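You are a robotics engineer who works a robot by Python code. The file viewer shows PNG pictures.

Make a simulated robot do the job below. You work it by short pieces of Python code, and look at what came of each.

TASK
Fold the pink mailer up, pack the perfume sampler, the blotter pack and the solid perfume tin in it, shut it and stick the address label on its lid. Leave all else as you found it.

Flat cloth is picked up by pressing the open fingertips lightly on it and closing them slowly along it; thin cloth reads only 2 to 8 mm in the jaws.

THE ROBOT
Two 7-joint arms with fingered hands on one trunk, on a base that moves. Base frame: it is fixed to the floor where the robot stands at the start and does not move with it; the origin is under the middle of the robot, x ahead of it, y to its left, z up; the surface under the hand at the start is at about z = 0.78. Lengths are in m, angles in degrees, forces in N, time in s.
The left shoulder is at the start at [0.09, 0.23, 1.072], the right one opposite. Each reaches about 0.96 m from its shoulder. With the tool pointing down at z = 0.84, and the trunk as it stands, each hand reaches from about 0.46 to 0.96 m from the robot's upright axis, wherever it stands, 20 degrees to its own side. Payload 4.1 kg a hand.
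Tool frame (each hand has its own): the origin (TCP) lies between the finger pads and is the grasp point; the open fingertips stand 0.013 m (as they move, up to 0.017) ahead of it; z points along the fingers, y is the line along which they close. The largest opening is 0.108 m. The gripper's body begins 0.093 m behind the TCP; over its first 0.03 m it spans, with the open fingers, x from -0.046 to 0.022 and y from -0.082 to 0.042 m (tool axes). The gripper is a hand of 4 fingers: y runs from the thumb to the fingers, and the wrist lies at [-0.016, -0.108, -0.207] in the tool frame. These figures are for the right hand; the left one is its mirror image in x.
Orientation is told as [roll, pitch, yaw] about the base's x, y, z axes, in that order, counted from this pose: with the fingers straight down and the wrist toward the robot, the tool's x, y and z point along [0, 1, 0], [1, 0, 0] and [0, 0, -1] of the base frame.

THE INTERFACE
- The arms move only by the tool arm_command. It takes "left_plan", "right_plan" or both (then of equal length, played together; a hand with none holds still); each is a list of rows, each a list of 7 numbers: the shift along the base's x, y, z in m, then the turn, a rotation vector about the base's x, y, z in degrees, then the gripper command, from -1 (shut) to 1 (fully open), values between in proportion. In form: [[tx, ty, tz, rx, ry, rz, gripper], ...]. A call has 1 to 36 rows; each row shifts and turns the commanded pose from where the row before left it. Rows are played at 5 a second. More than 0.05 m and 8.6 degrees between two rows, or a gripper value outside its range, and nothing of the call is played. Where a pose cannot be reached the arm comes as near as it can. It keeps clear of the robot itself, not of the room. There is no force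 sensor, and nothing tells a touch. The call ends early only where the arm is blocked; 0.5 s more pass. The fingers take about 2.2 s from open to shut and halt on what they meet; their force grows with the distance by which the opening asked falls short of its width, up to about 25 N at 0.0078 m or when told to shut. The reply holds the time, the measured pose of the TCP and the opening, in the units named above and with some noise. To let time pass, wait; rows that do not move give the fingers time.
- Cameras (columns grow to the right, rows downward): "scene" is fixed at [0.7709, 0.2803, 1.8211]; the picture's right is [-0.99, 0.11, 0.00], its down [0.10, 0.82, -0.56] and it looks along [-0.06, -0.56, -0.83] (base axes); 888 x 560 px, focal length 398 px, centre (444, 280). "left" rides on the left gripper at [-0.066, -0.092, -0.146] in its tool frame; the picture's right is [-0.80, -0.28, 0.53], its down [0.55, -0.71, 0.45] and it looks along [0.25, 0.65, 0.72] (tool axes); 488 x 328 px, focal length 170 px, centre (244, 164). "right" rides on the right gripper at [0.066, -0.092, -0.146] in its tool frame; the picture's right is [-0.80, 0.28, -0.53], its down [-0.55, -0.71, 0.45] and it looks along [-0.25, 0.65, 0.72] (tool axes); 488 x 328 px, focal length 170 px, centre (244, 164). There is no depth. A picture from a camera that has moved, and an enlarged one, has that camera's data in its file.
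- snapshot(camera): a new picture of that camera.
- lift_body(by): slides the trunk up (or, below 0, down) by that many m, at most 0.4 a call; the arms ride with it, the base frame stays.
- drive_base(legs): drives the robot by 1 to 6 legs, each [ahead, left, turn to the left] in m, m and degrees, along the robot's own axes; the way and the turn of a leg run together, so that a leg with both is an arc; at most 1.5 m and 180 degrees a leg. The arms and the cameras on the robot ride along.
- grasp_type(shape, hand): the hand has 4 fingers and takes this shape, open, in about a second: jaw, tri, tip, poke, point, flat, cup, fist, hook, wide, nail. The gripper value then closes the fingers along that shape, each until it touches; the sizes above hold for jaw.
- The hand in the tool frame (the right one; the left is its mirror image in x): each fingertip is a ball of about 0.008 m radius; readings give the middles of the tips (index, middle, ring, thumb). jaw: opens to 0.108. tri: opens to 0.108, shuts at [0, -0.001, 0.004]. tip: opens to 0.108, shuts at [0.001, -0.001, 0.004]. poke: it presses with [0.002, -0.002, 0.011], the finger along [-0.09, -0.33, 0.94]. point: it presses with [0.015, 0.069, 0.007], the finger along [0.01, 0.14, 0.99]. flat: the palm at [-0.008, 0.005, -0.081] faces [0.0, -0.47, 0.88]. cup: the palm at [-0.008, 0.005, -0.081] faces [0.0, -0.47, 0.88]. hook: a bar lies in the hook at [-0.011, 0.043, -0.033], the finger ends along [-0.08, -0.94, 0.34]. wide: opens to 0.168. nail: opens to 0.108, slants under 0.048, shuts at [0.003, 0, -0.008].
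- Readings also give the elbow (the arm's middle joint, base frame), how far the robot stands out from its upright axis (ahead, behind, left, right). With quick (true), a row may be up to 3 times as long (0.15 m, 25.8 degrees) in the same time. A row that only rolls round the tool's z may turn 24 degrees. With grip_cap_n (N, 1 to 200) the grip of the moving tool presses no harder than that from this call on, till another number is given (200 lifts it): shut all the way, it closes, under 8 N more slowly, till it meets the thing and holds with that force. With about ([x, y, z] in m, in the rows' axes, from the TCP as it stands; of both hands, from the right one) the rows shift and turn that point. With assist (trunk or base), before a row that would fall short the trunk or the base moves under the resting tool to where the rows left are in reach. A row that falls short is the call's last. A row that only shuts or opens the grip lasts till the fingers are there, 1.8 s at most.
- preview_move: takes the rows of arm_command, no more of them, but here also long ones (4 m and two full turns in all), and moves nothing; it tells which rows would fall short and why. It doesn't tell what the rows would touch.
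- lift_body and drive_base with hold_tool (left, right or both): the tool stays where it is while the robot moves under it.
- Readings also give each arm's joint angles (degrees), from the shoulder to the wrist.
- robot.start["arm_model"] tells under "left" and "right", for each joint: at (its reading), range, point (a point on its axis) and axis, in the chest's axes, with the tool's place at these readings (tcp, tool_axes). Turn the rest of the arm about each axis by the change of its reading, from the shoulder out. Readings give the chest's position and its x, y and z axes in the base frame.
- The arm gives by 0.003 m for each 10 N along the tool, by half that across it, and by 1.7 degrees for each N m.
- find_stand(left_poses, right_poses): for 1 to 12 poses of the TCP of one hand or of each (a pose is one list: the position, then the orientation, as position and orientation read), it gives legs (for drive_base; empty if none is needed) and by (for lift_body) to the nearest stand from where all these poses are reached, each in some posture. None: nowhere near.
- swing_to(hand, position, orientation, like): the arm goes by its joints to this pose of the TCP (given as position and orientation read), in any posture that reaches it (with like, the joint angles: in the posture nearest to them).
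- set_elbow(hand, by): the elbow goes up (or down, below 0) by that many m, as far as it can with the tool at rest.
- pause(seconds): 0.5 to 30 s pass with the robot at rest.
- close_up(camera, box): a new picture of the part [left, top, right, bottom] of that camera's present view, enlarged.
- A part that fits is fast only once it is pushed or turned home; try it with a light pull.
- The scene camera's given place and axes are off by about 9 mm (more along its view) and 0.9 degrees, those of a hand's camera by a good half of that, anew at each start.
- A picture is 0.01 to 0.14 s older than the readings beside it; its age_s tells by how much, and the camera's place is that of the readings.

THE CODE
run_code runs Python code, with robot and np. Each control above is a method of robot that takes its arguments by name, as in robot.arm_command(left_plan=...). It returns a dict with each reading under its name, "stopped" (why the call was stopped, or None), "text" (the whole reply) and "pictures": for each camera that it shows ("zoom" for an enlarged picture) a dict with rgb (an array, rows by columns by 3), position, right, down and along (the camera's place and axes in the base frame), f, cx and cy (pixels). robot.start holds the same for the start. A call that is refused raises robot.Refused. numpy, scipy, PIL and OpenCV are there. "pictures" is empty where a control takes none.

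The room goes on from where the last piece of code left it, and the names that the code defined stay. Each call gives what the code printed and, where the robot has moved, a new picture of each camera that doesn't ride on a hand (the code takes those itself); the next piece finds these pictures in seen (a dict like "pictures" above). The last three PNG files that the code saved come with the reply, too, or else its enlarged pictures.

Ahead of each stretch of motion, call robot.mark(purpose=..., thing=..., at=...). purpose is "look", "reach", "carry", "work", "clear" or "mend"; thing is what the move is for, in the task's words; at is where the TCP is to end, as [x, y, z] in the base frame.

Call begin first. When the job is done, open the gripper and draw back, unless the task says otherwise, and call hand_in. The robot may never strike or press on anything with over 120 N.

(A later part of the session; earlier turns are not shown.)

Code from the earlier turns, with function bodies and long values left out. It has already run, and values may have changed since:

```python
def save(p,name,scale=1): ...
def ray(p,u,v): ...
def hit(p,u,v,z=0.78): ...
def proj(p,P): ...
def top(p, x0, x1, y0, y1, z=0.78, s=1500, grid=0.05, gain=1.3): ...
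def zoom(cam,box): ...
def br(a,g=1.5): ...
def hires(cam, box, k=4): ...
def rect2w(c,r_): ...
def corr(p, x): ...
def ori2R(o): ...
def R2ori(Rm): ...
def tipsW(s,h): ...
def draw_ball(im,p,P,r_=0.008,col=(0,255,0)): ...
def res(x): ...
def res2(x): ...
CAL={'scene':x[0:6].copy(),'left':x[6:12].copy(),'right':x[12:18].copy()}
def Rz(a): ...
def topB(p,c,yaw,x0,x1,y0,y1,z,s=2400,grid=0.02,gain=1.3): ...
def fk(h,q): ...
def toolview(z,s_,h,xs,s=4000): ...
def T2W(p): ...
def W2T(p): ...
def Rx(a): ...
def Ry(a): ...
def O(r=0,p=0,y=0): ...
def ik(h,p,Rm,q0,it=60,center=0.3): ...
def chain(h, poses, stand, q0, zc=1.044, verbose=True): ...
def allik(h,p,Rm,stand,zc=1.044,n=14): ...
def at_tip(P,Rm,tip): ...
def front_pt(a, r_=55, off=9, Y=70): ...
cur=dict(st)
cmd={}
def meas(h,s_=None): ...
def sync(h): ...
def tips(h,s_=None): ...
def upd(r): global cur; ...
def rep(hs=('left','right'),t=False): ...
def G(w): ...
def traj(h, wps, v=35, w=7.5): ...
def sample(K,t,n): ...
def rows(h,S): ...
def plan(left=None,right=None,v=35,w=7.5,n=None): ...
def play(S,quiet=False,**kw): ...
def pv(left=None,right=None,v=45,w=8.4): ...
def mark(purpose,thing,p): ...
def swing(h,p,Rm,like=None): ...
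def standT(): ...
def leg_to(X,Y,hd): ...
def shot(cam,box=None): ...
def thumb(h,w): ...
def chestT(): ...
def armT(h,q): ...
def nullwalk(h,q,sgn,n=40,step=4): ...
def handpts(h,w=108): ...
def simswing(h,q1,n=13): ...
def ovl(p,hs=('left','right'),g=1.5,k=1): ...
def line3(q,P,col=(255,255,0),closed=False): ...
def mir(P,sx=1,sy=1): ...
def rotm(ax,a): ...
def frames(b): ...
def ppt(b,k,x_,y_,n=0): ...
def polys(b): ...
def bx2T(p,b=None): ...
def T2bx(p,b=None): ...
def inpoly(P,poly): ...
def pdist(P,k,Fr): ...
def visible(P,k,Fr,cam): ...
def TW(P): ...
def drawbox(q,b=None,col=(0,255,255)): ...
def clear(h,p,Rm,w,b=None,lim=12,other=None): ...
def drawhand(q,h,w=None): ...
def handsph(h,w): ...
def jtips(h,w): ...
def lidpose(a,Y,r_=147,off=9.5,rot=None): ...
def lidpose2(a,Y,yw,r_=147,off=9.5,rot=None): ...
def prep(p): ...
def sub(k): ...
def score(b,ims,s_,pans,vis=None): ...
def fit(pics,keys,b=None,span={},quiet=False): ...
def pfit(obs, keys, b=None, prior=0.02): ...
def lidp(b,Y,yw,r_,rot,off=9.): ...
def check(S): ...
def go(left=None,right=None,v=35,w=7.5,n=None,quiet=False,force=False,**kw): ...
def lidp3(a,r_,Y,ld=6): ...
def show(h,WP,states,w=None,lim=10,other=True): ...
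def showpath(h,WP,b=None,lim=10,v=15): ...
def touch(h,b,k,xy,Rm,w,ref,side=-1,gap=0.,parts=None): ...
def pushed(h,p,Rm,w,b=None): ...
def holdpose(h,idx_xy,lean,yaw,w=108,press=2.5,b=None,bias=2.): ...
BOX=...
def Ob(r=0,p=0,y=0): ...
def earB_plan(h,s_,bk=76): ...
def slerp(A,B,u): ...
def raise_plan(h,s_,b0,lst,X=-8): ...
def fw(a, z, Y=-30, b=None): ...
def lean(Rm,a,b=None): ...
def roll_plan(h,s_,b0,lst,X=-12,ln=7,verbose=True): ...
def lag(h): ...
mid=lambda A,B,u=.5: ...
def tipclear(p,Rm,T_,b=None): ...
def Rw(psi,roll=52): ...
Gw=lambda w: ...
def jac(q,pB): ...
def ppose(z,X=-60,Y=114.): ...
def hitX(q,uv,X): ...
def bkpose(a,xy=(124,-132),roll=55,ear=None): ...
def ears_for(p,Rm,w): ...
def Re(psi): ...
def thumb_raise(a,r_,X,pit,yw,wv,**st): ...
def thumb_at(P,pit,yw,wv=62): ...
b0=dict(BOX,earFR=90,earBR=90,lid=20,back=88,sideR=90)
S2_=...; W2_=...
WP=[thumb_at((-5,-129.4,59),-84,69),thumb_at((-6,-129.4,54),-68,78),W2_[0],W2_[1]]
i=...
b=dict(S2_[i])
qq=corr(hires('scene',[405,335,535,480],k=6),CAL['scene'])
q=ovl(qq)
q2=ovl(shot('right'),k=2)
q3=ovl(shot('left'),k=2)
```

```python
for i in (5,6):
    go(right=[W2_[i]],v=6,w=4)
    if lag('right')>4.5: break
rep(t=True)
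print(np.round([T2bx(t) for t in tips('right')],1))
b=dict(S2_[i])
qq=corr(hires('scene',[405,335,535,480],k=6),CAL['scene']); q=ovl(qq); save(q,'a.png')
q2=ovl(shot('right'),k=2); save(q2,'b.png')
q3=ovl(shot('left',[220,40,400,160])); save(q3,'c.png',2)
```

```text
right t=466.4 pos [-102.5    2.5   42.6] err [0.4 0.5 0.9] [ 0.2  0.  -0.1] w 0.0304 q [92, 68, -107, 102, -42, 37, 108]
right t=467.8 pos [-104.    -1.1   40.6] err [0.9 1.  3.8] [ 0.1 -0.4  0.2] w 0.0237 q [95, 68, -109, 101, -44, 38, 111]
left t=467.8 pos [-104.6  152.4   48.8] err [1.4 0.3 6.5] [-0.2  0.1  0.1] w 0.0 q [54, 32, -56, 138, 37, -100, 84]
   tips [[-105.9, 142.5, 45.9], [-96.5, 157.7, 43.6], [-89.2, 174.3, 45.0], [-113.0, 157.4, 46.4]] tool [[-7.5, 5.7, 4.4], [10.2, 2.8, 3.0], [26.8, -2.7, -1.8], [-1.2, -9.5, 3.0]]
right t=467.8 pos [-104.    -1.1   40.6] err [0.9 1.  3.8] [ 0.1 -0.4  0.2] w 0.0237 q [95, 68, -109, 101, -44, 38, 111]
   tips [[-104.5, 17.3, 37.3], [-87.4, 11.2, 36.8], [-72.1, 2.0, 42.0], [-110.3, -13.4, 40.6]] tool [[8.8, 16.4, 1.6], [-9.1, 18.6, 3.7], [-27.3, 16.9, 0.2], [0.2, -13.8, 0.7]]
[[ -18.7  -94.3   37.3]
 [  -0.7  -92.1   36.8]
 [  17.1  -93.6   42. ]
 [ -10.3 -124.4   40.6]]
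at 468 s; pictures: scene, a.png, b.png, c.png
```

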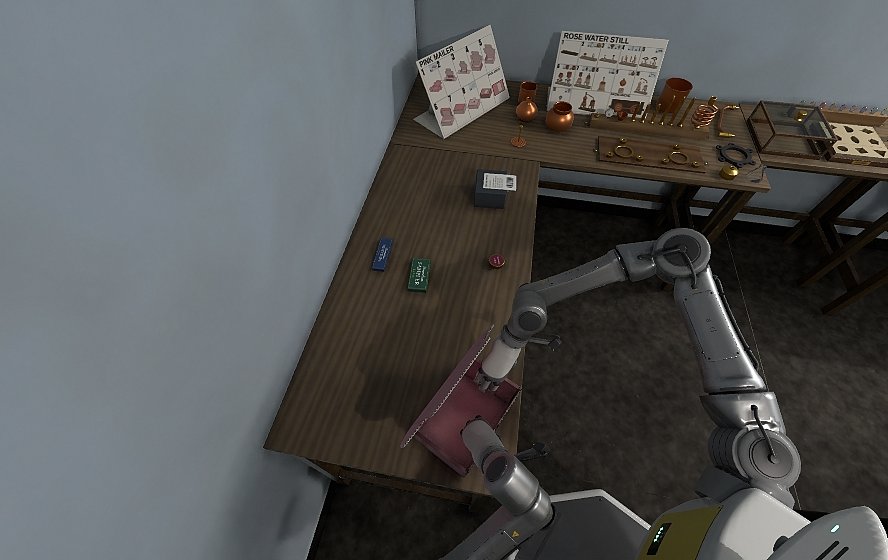

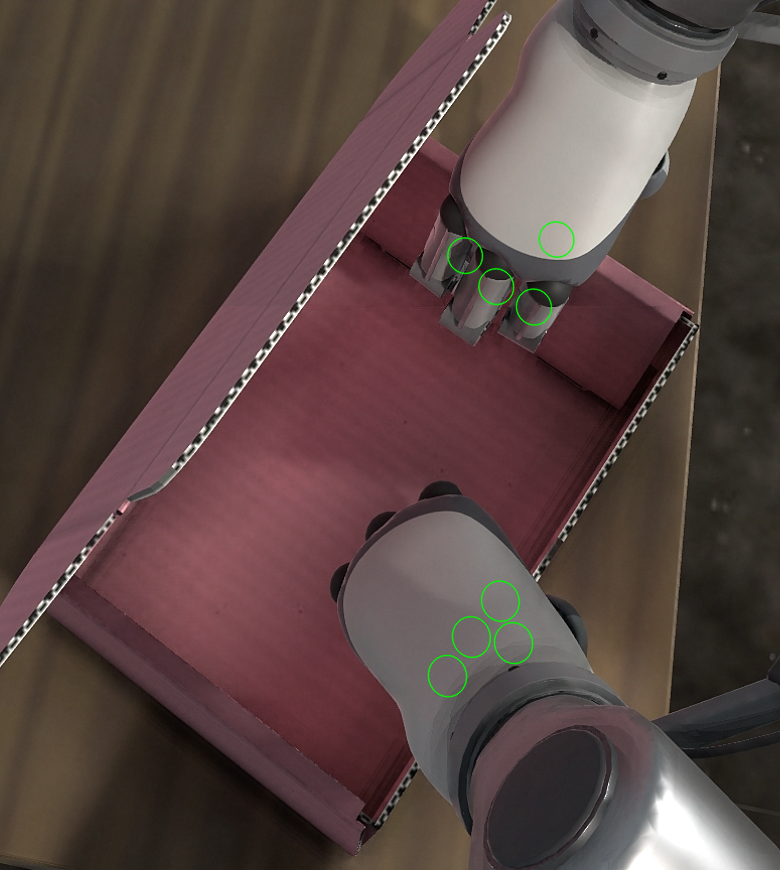

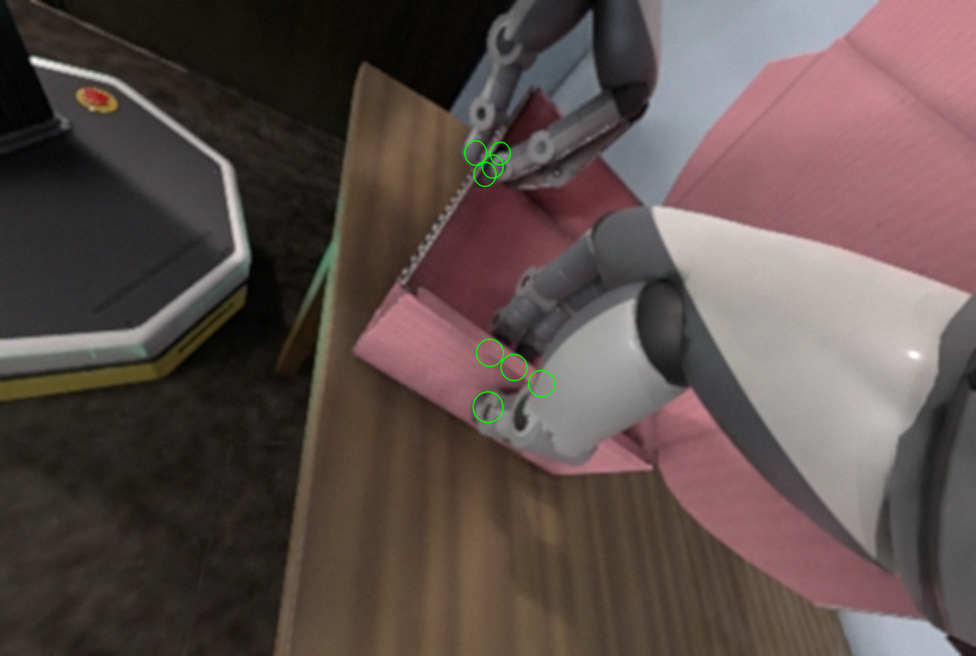

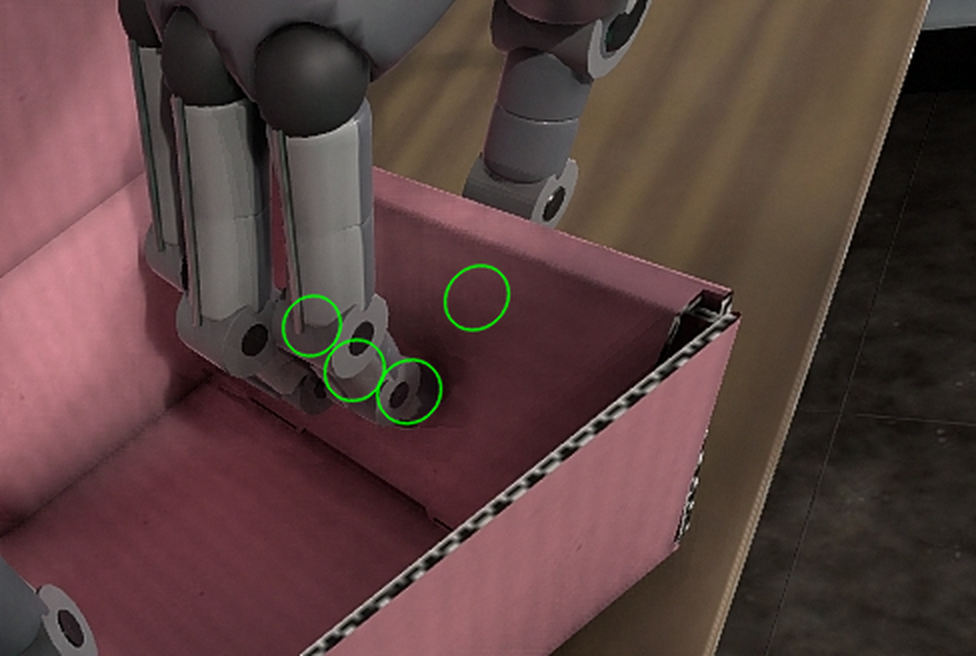

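```python
RRP=W2_[6][1]; print(np.round(T2bx(cmd['right'][0]),1))
go(right=[(bx2T([-10,-113.5,39.5]),RRP,G(12))],v=3,n=4)
rep(t=True)
print(np.round([T2bx(t) for t in tips('right')],1))
qq=corr(hires('scene',[445,345,535,420],k=8),CAL['scene']); q=ovl(qq); save(q,'a.png')
q2=ovl(shot('right'),k=2); save(q2,'b.png')
q3=ovl(shot('left',[250,70,370,150]),hs=()); save(q3,'c.png',2)
```

```text
[ -10.5 -111.8   36.8]
right t=469.1 pos [-105.1   -2.1   41.6] err [0.2 1.7 2.1] [ 0.  -0.2  0.1] w 0.0218 q [95, 68, -109, 102, -44, 38, 111]
left t=469.1 pos [-104.5  152.5   48.8] err [1.5 0.3 6.5] [-0.2  0.1  0.1] w 0.0 q [54, 32, -56, 138, 37, -100, 84]
   tips [[-105.8, 142.6, 45.9], [-96.4, 157.7, 43.6], [-89.1, 174.3, 45.0], [-112.9, 157.4, 46.4]] tool [[-7.5, 5.7, 4.4], [10.2, 2.8, 3.0], [26.8, -2.7, -1.8], [-1.2, -9.5, 3.0]]
right t=469.1 pos [-105.1   -2.1   41.6] err [0.2 1.7 2.1] [ 0.  -0.2  0.1] w 0.0218 q [95, 68, -109, 102, -44, 38, 111]
   tips [[-104.7, 16.4, 36.8], [-89.8, 9.0, 38.7], [-73.8, 0.7, 43.1], [-111.7, -15.0, 40.9]] tool [[8.2, 16.9, 3.2], [-8.5, 16.8, 2.8], [-26.9, 16.3, 0.1], [0.3, -14.5, 1.5]]
[[ -18.4  -95.2   36.8]
 [  -1.8  -95.2   38.7]
 [  16.2  -95.6   43.1]
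 [ -10.8 -126.4   40.9]]
at 469 s; pictures: scene, a.png, b.png, c.png
```

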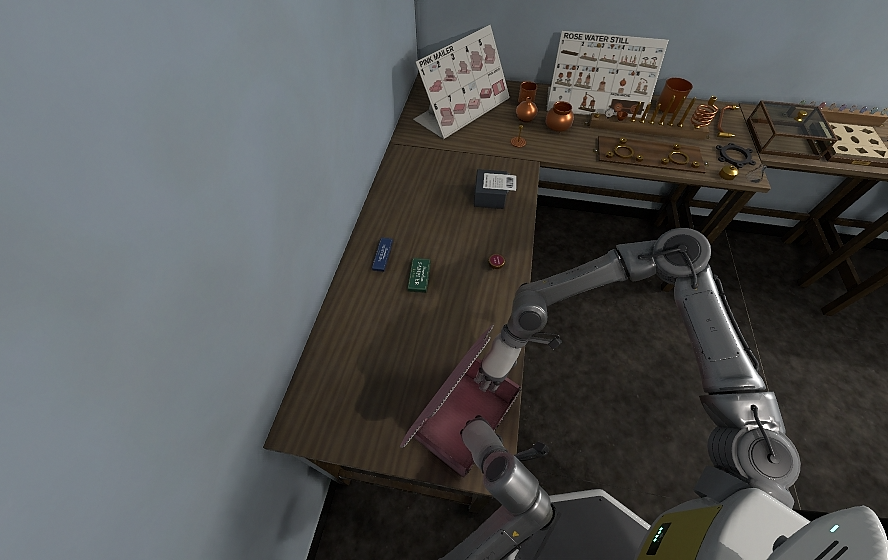

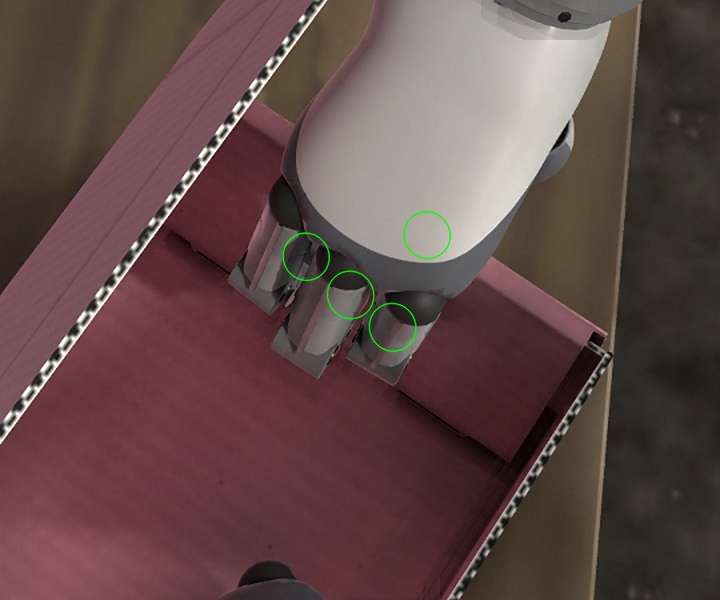

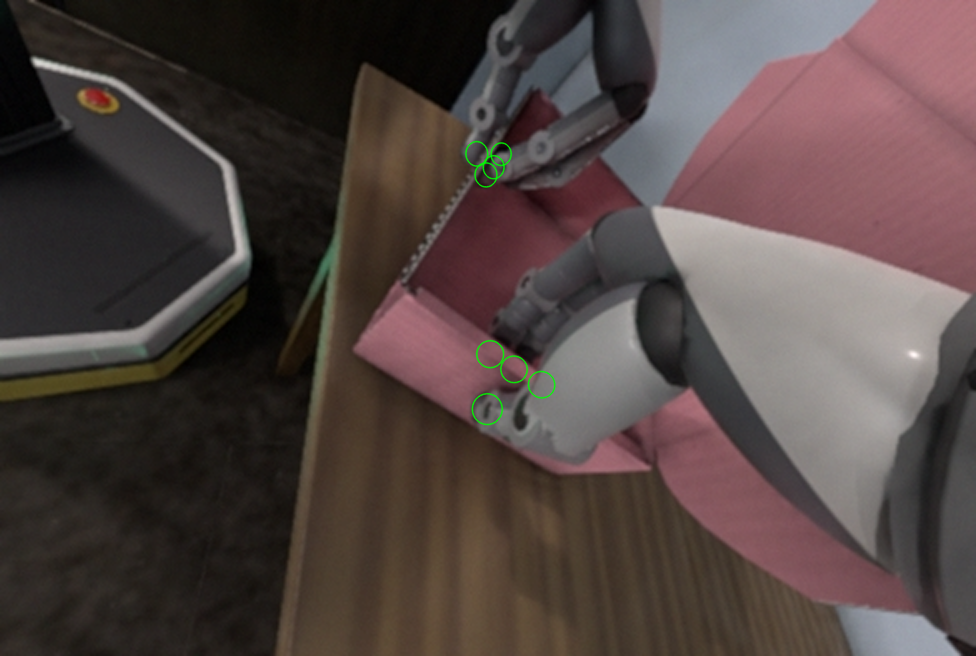

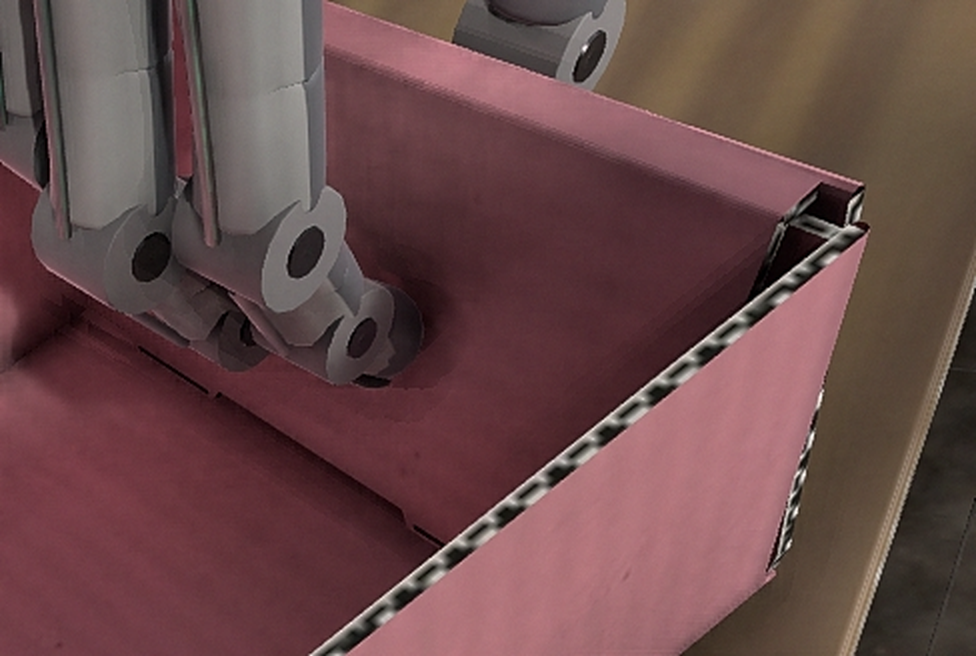

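```python
ql=shot('left',[250,70,370,150]); sc=2
obs=[(ql,'stripR',(-73.8,-192),(820/sc,187/sc)),(ql,'stripR',(-73.6,-198.3),(787/sc,218/sc)),(ql,'innerR',(-25.5,-267.3),(405/sc,510/sc)),(ql,'innerR',(25.5,-267.3),(220/sc,395/sc)),(ql,'front',(-147,-118),(864/sc,228/sc)),(ql,'front',(-76,-118),(775/sc,575/sc)),(ql,'sideR',(-78,-192),(860/sc,190/sc))]
b=pfit(obs,['x','y','z','sideR','stripR','innerR','front'],dict(b0,stripR=95,innerR=65))
obs2=[(qq,'stripR',(-73.8,-192),(598,331)),(qq,'stripR',(-73.6,-198.3),(588,341)),(qq,'innerR',(-25.5,-267.3),(400,388)),(qq,'innerR',(-55,-267.3),(466,434)),(qq,'innerR',(-70.4,-267.3),(510,461)),(qq,'innerR',(55,-267.3),(188,241)),(qq,'front',(-147,-118),(610,356)),(qq,'sideR',(-78,-192),(606,336))]
b2=pfit(obs2,['x','y','sideR','stripR','innerR','front'],dict(b0,stripR=95,innerR=65))
for bb in(b,b2): print(np.round(T2bx(ppt(bb,'innerR',0,-270.3),bb),1),np.round(T2bx(ppt(bb,'innerR',0,-198.3),bb),1),np.round([T2bx(t,bb) for t in tips('right')],1).tolist())
q=ovl(ql,hs=(),k=2); drawbox(q,b); save(q,'c.png')
q=ovl(qq,hs=()); drawbox(q,b2); save(q,'a.png')
```

```text
{'x': -46.9, 'y': 91.6, 'z': 0.0, 'sideR': 90.6, 'stripR': 99.5, 'innerR': 58.7, 'front': 86.3} res mm [1.3 0.9 0.9 1.2 1.5 1.7 1.3]
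{'x': -45.5, 'y': 94.2, 'sideR': 88.4, 'stripR': 72.9, 'innerR': 86.8, 'front': 85.8} res mm [0.4 0.4 3.4 0.9 1.4 1.9 0.  1.2]
[  0.  -87.5   1.6] [   0.  -113.6   68.7] [[-18.5, -93.1, 36.8], [-1.9, -93.1, 38.7], [16.2, -93.5, 43.1], [-10.9, -124.3, 40.9]]
[  0.  -89.6   5.1] [   0.  -116.6   71.8] [[-18.7, -96.0, 36.8], [-2.1, -96.0, 38.7], [16.0, -96.4, 43.1], [-11.1, -127.2, 40.9]]
at 469 s; pictures: c.png, a.png
```

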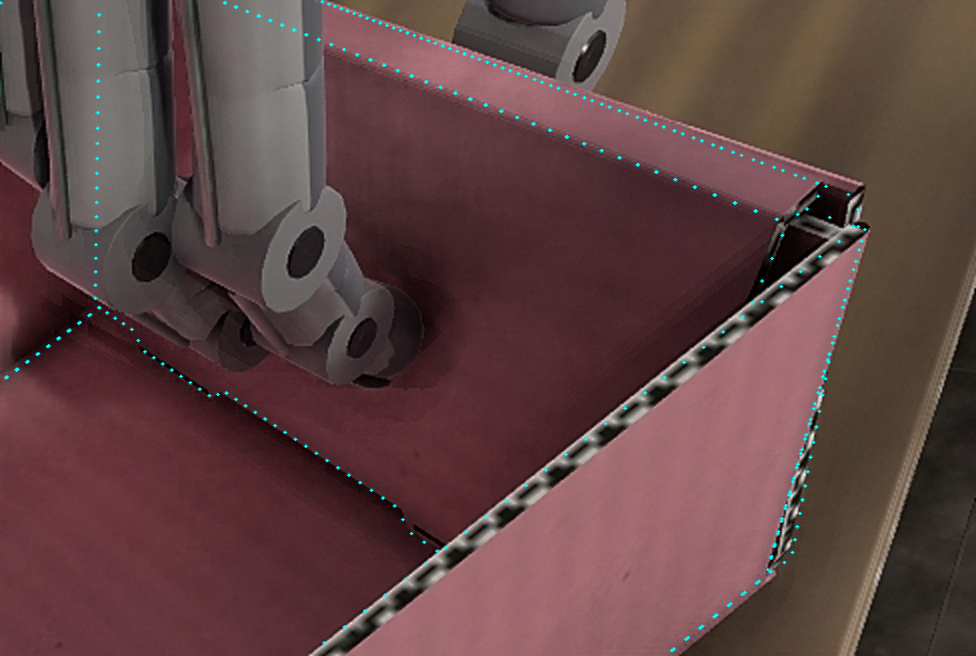

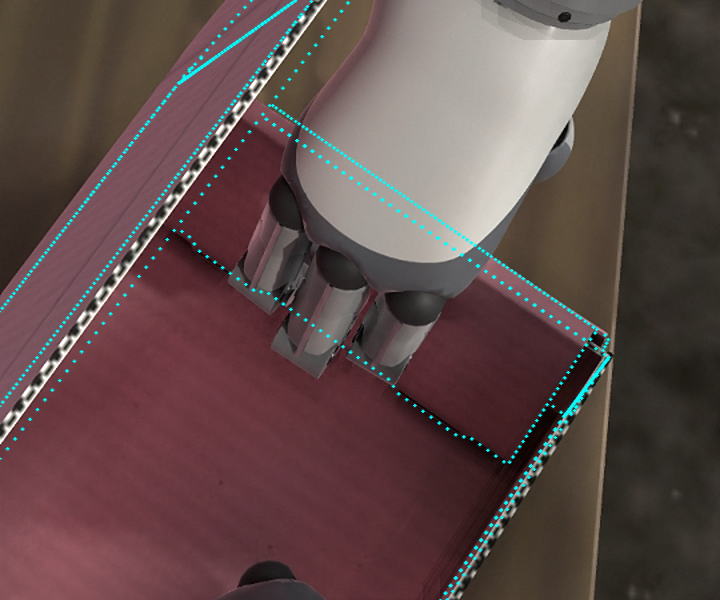

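```python
def Rroll(pit): return lean(O(0,pit,90+BOX['yaw']),5)
go(right=[(bx2T([-10,-113.5,43.5]),Rroll(-6),G(10))],n=5,grip_cap_n=12)
rep(t=True)
print(np.round([T2bx(t) for t in tips('right')],1))
qq=corr(hires('scene',[445,345,535,420],k=8),CAL['scene']); q=ovl(qq,hs=()); save(q,'a.png')
q3=ovl(shot('left',[250,70,370,150]),hs=()); save(q3,'c.png',2)
```

```text
right t=470.6 pos [-105.2   -2.3   41.8] err [ 0.   1.5 -1.7] [ 0.2 -0.2 -0.1] w 0.0202 q [86, 71, -102, 102, -36, 38, 100]
left t=470.6 pos [-104.4  152.5   48.3] err [1.6 0.3 6. ] [-0.   0.1  0.4] w 0.0 q [54, 32, -56, 138, 37, -100, 84]
   tips [[-106.8, 140.7, 45.1], [-96.7, 157.3, 43.4], [-89.1, 174.4, 44.5], [-112.8, 157.4, 46.0]] tool [[-9.6, 6.0, 5.1], [9.5, 2.9, 2.9], [26.8, -2.7, -1.8], [-1.2, -9.5, 3.0]]
right t=470.6 pos [-105.2   -2.3   41.8] err [ 0.   1.5 -1.7] [ 0.2 -0.2 -0.1] w 0.0202 q [86, 71, -102, 102, -36, 38, 100]
   tips [[-105.1, 17.0, 38.4], [-89.2, 9.4, 41.0], [-74.2, 0.8, 45.5], [-111.6, -15.1, 38.7]] tool [[8.8, 17.0, 4.5], [-9.0, 17.4, 3.5], [-26.6, 16.7, 0.5], [0.3, -14.5, 1.5]]
[[ -19.1  -94.7   38.4]
 [  -1.5  -94.5   41. ]
 [  15.8  -95.6   45.5]
 [ -10.7 -126.4   38.7]]
at 471 s; pictures: scene, a.png, c.png
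```

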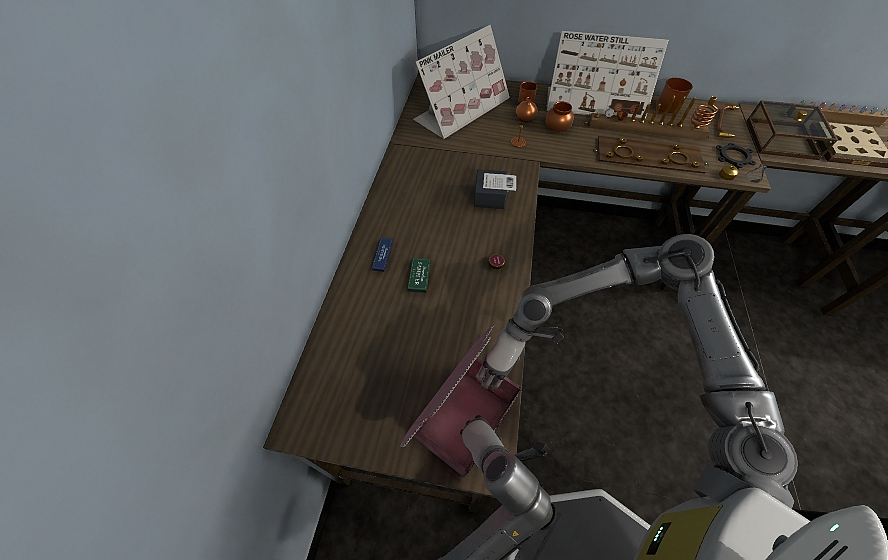

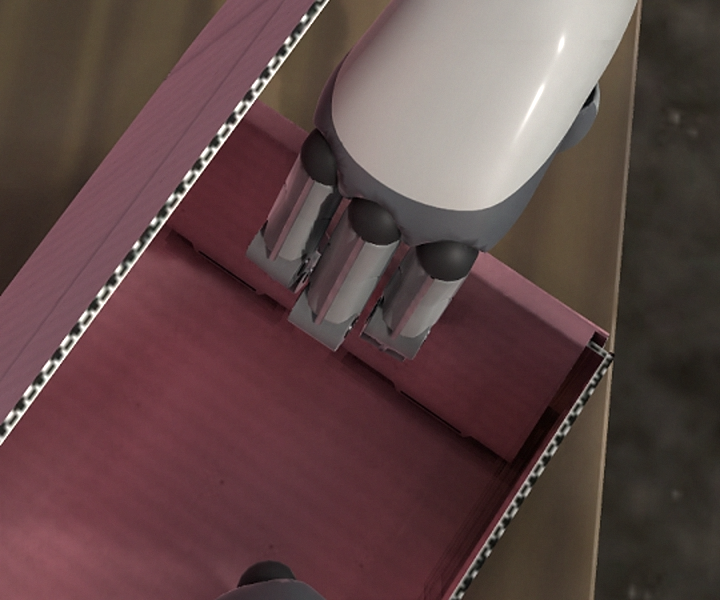

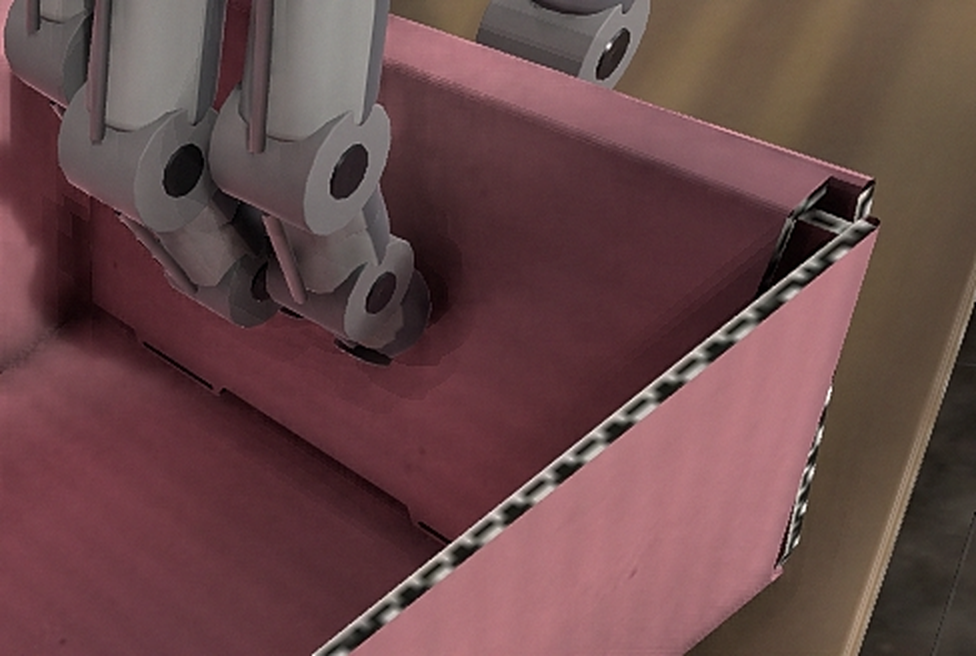

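```python
Yt=lambda w:-129+9+0.477*w
WP=[(bx2T([-10,Yt(27),37]),Rroll(-5),G(27)),(bx2T([-10,Yt(33),18]),Rroll(-3),G(33))]
showpath('right',WP,dict(b0,stripR=100,innerR=58),lim=6,v=6)
go(right=WP,v=5,grip_cap_n=25)
rep(t=True)
print(np.round([T2bx(t) for t in tips('right')],1))
qq=corr(hires('scene',[445,345,535,420],k=8),CAL['scene']); q=ovl(qq,hs=()); save(q,'a.png')
q3=ovl(shot('left',[250,70,370,150]),hs=()); save(q3,'c.png',2)
```

```text
0 [-103.   -0.   39.] thumb/earFR 1, thumb/sideR -1, index/innerR 1
1 [-102.    2.   35.] thumb/earFR 2, thumb/sideR -0, index/innerR 5
2 [-102.    3.   29.] thumb/earFR 2, thumb/sideR -0, index/innerR 4
3 [-102.    4.   24.] thumb/earFR 2, thumb/sideR -0, index/innerR 4
4 [-101.    4.   18.] thumb/earFR 2, thumb/sideR -0, index/innerR 3
right t=472.3 pos [-100.4    6.6   17.4] err [ 0.7  2.1 -0.6] [ 0.3 -0.3  0. ] w 0.0387 q [86, 68, -104, 101, -39, 35, 103]
left t=472.3 pos [-105.7  153.1   46.8] err [0.3 1.  4.5] [-0.   0.1  0.4] w 0.0 q [54, 32, -56, 138, 37, -100, 84]
   tips [[-108.1, 141.4, 43.6], [-97.9, 157.9, 41.9], [-90.4, 175.1, 43.0], [-114.1, 158.1, 44.5]] tool [[-9.6, 6.0, 5.1], [9.5, 2.9, 2.9], [26.8, -2.7, -1.8], [-1.2, -9.5, 3.0]]
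right t=472.3 pos [-100.4    6.6   17.4] err [ 0.7  2.1 -0.6] [ 0.3 -0.3  0. ] w 0.0387 q [86, 68, -104, 101, -39, 35, 103]
   tips [[-95.3, 34.7, 14.3], [-79.9, 25.4, 15.6], [-66.0, 16.8, 21.3], [-110.4, -15.1, 13.8]] tool [[8.1, 27.3, 4.0], [-9.9, 25.8, 4.2], [-26.6, 24.5, -0.1], [-0.4, -24.0, 2.2]]
[[ -18.2  -74.6   14.3]
 [  -0.2  -76.    15.6]
 [  16.   -77.6   21.3]
 [  -9.6 -125.9   13.8]]
at 472 s; pictures: scene, a.png, c.png
```

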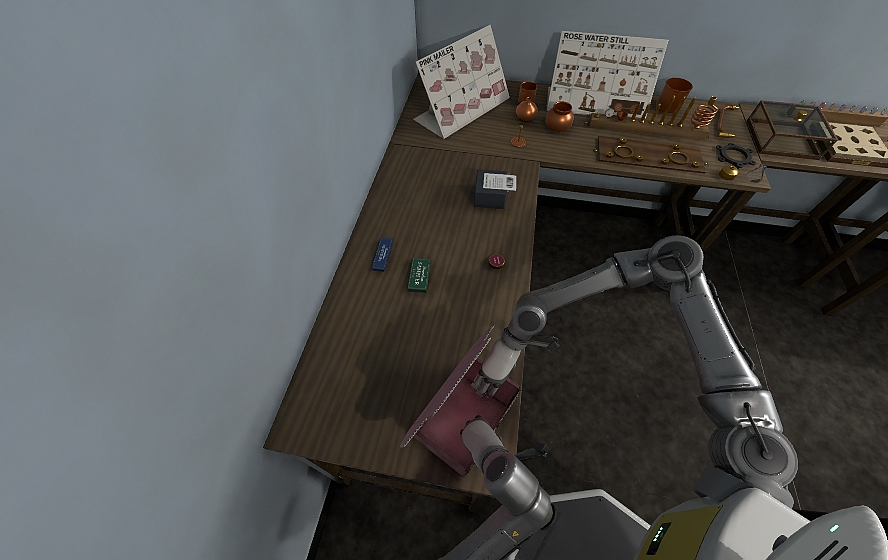

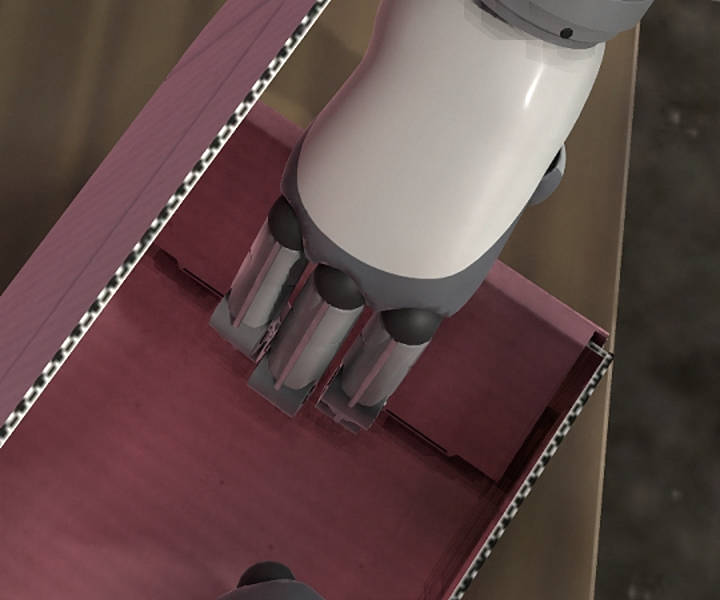

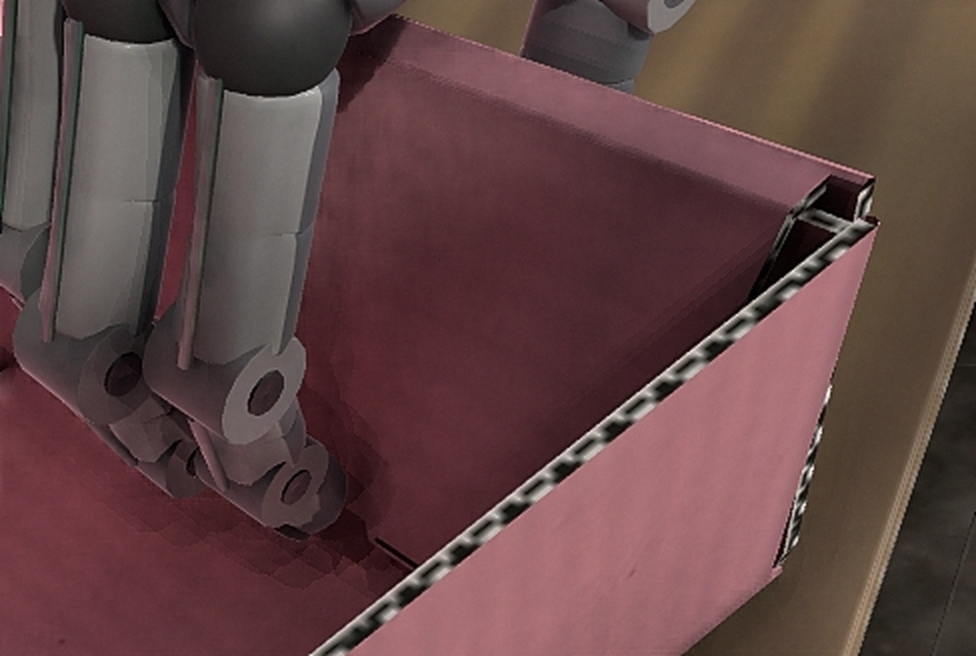

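```python
for wv in (26,19,12):
    go(right=[(bx2T([-10,Yt(wv+3),20]),Rroll(-3),G(wv))],n=3)
    print(np.round([T2bx(t) for t in tips('right')],1).tolist())
    if cur['right_grip_width']*1000>wv+8: break
rep(t=True)
qq=corr(hires('scene',[445,345,535,420],k=8),CAL['scene']); q=ovl(qq,hs=()); save(q,'a.png')
q3=ovl(shot('left',[250,70,370,150]),hs=()); save(q3,'c.png',2)
```

```text
right t=473.4 pos [-102.     3.6   18.4] err [ 0.   0.8 -1.6] [ 0.2 -0.2 -0.2] w 0.0271 q [86, 68, -104, 101, -39, 35, 103]
[[-18.8, -85.5, 14.5], [0.5, -84.8, 17.5], [16.1, -85.2, 22.0], [-8.3, -123.5, 13.9]]
right t=474.6 pos [-103.9    0.2   17.9] err [-0.5  0.4 -2.1] [ 0.2 -0.2 -0.1] w 0.0226 q [86, 69, -104, 101, -39, 35, 102]
[[-18.3, -92.8, 15.9], [-2.2, -93.0, 17.7], [15.8, -93.5, 21.8], [-10.1, -124.0, 15.0]]
right t=475.8 pos [-105.3   -3.6   18.3] err [-0.4 -0.4 -1.7] [ 0.2 -0.2 -0.1] w 0.0161 q [86, 69, -104, 101, -39, 36, 102]
[[-17.7, -102.0, 16.6], [-0.3, -101.7, 18.1], [16.9, -100.8, 22.3], [-10.6, -123.7, 17.1]]
left t=475.8 pos [-105.7  153.8   45.9] err [0.3 1.6 3.6] [0.1 0.2 0.3] w 0.0 q [54, 32, -56, 138, 38, -100, 84]
   tips [[-108.1, 143.4, 43.3], [-97.4, 158.7, 40.7], [-90.4, 175.7, 42.2], [-114.8, 159.6, 43.7]] tool [[-8.7, 5.1, 4.3], [10.0, 3.2, 3.1], [26.8, -2.7, -1.8], [-1.0, -10.6, 2.9]]
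right t=475.8 pos [-105.3   -3.6   18.3] err [-0.4 -0.4 -1.7] [ 0.2 -0.2 -0.1] w 0.0161 q [86, 69, -104, 101, -39, 36, 102]
   tips [[-107.0, 9.9, 16.6], [-91.3, 2.5, 18.1], [-75.5, -4.3, 22.3], [-110.3, -12.7, 17.1]] tool [[7.7, 11.3, 1.7], [-9.8, 11.6, 1.7], [-27.3, 12.7, -0.9], [0.5, -10.4, 0.6]]
at 476 s; pictures: scene, a.png, c.png
```

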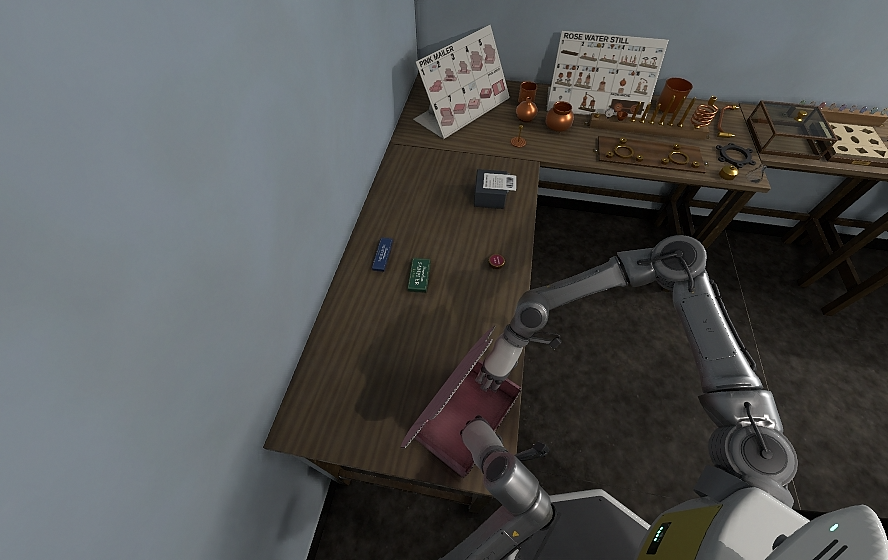

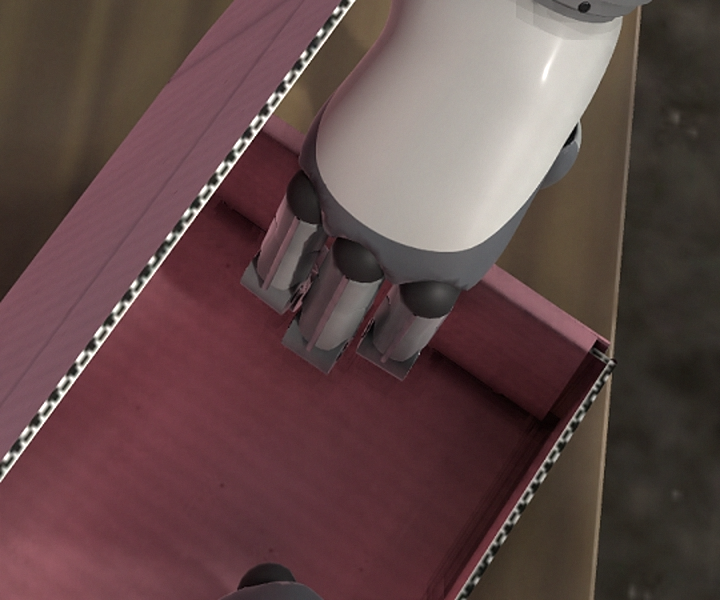

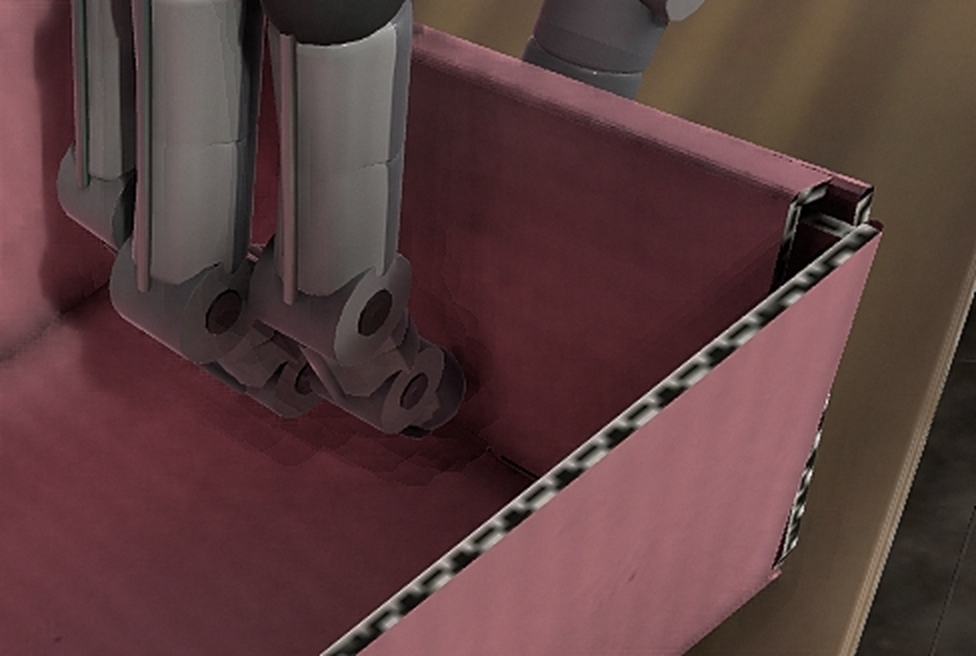

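```python
go(right=[(bx2T([-10,Yt(10),19]),Rroll(-3),G(4))],n=4)
print(np.round([T2bx(t) for t in tips('right')],1).tolist())
rep(t=True)
qq=corr(hires('scene',[445,345,535,420],k=8),CAL['scene']); q=ovl(qq,hs=(),g=2); save(q,'a.png')
q3=ovl(shot('left',[250,70,370,150]),hs=(),g=2); save(q3,'c.png',2)
q2=ovl(shot('right'),k=2); save(q2,'b.png')
```

```text
right t=477.1 pos [-106.4   -4.3   18. ] err [-0.4  1.1 -1. ] [ 0.2 -0.2 -0.1] w 0.0108 q [86, 70, -104, 101, -39, 36, 101]
[[-20.3, -103.4, 15.6], [-1.7, -103.5, 16.5], [15.0, -102.1, 21.1], [-11.4, -123.4, 16.6]]
left t=477.1 pos [-106.3  153.6   45.9] err [-0.2  1.4  3.6] [-0.1  0.2  0.1] w 0.0 q [54, 32, -56, 138, 38, -100, 84]
   tips [[-106.5, 145.7, 43.5], [-98.2, 158.3, 39.6], [-90.8, 174.9, 41.2], [-115.5, 159.5, 43.4]] tool [[-5.5, 5.1, 3.5], [10.0, 3.2, 4.2], [26.6, -2.3, -0.9], [-1.0, -10.8, 3.2]]
right t=477.1 pos [-106.4   -4.3   18. ] err [-0.4  1.1 -1. ] [ 0.2 -0.2 -0.1] w 0.0108 q [86, 70, -104, 101, -39, 36, 101]
   tips [[-110.0, 9.8, 15.6], [-93.4, 1.5, 16.5], [-77.8, -4.6, 21.1], [-110.8, -12.0, 16.6]] tool [[9.7, 10.9, 2.2], [-8.9, 10.8, 2.9], [-25.9, 12.4, -0.1], [0.7, -9.0, 0.8]]
at 477 s; pictures: scene, a.png, c.png, b.png
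```

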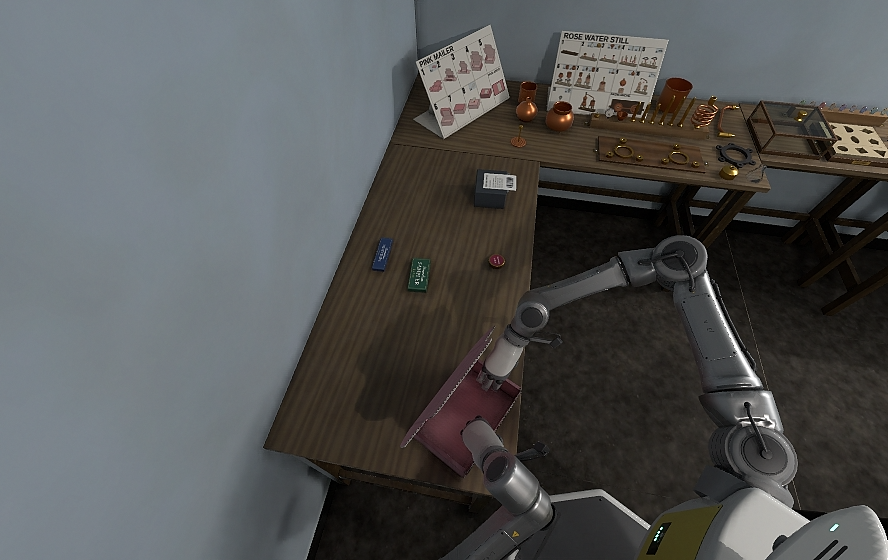

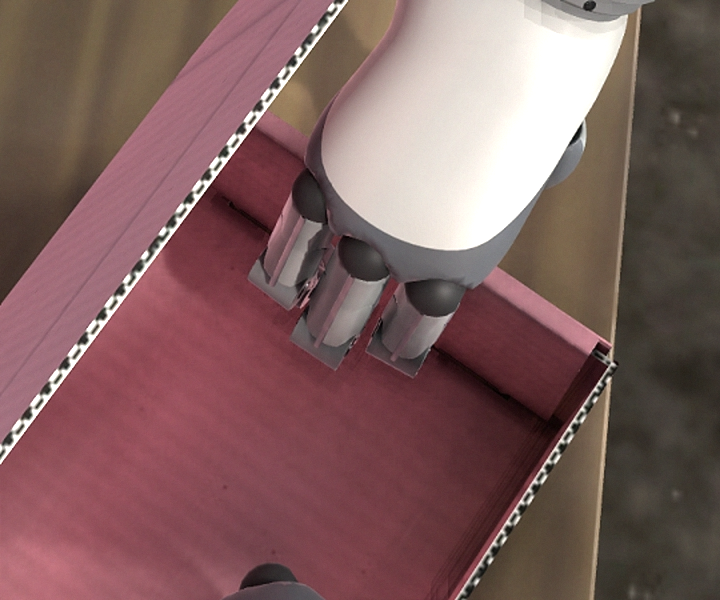

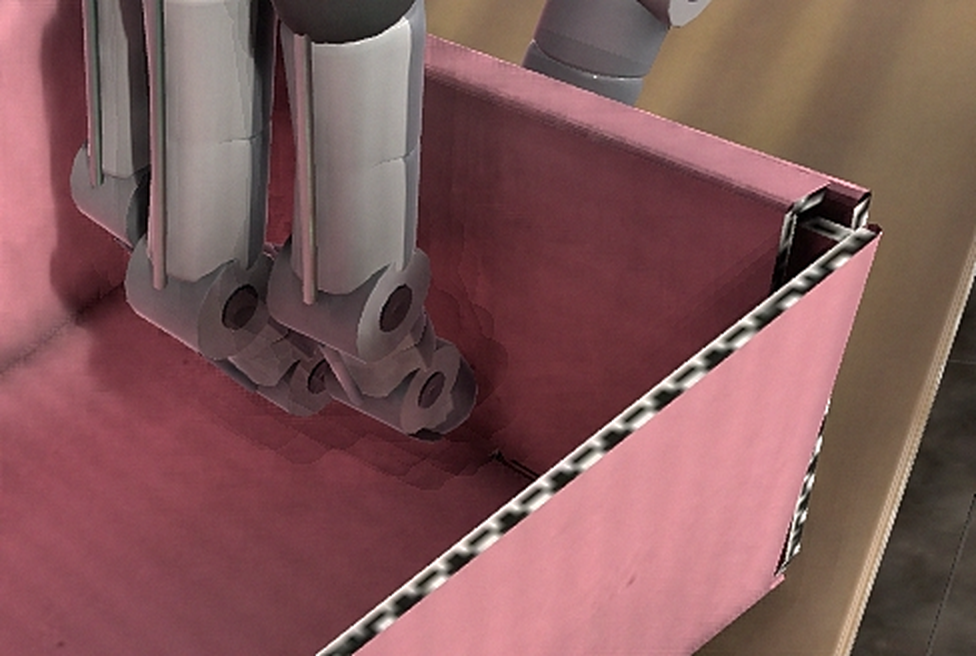

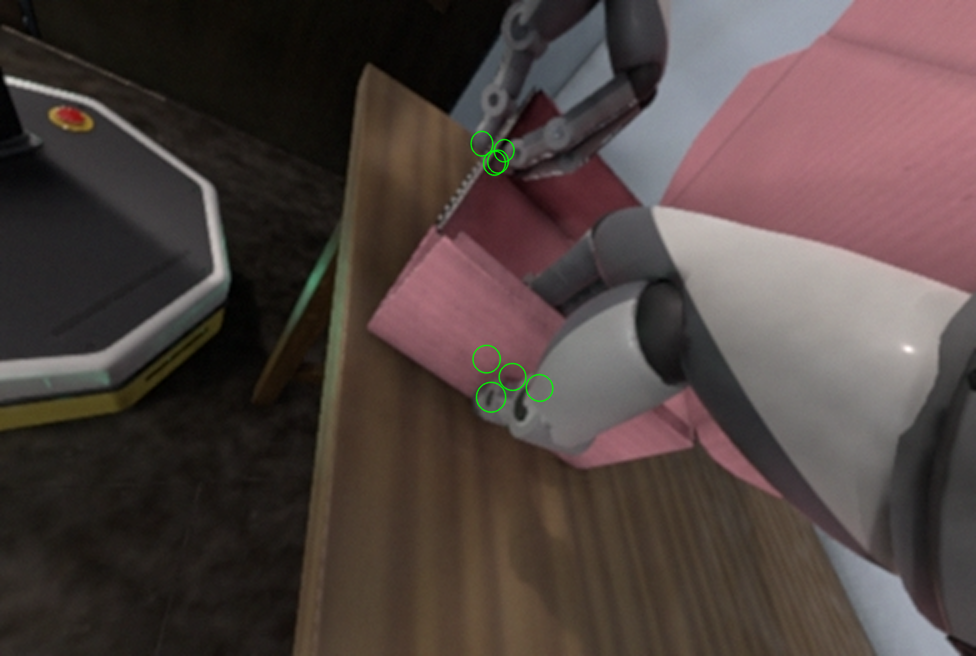

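```python
q3=ovl(shot('left',[295,110,335,140]),hs=(),g=2.5); save(q3,'c.png',2)
q3=ovl(shot('left',[330,82,375,112]),hs=(),g=1.5); save(q3,'b.png',2)
qq=shot('scene',[490,378,530,404]); q=ovl(qq,hs=(),g=2.5); save(q,'a.png')
```

```text
at 477 s; pictures: c.png, b.png, a.png
```

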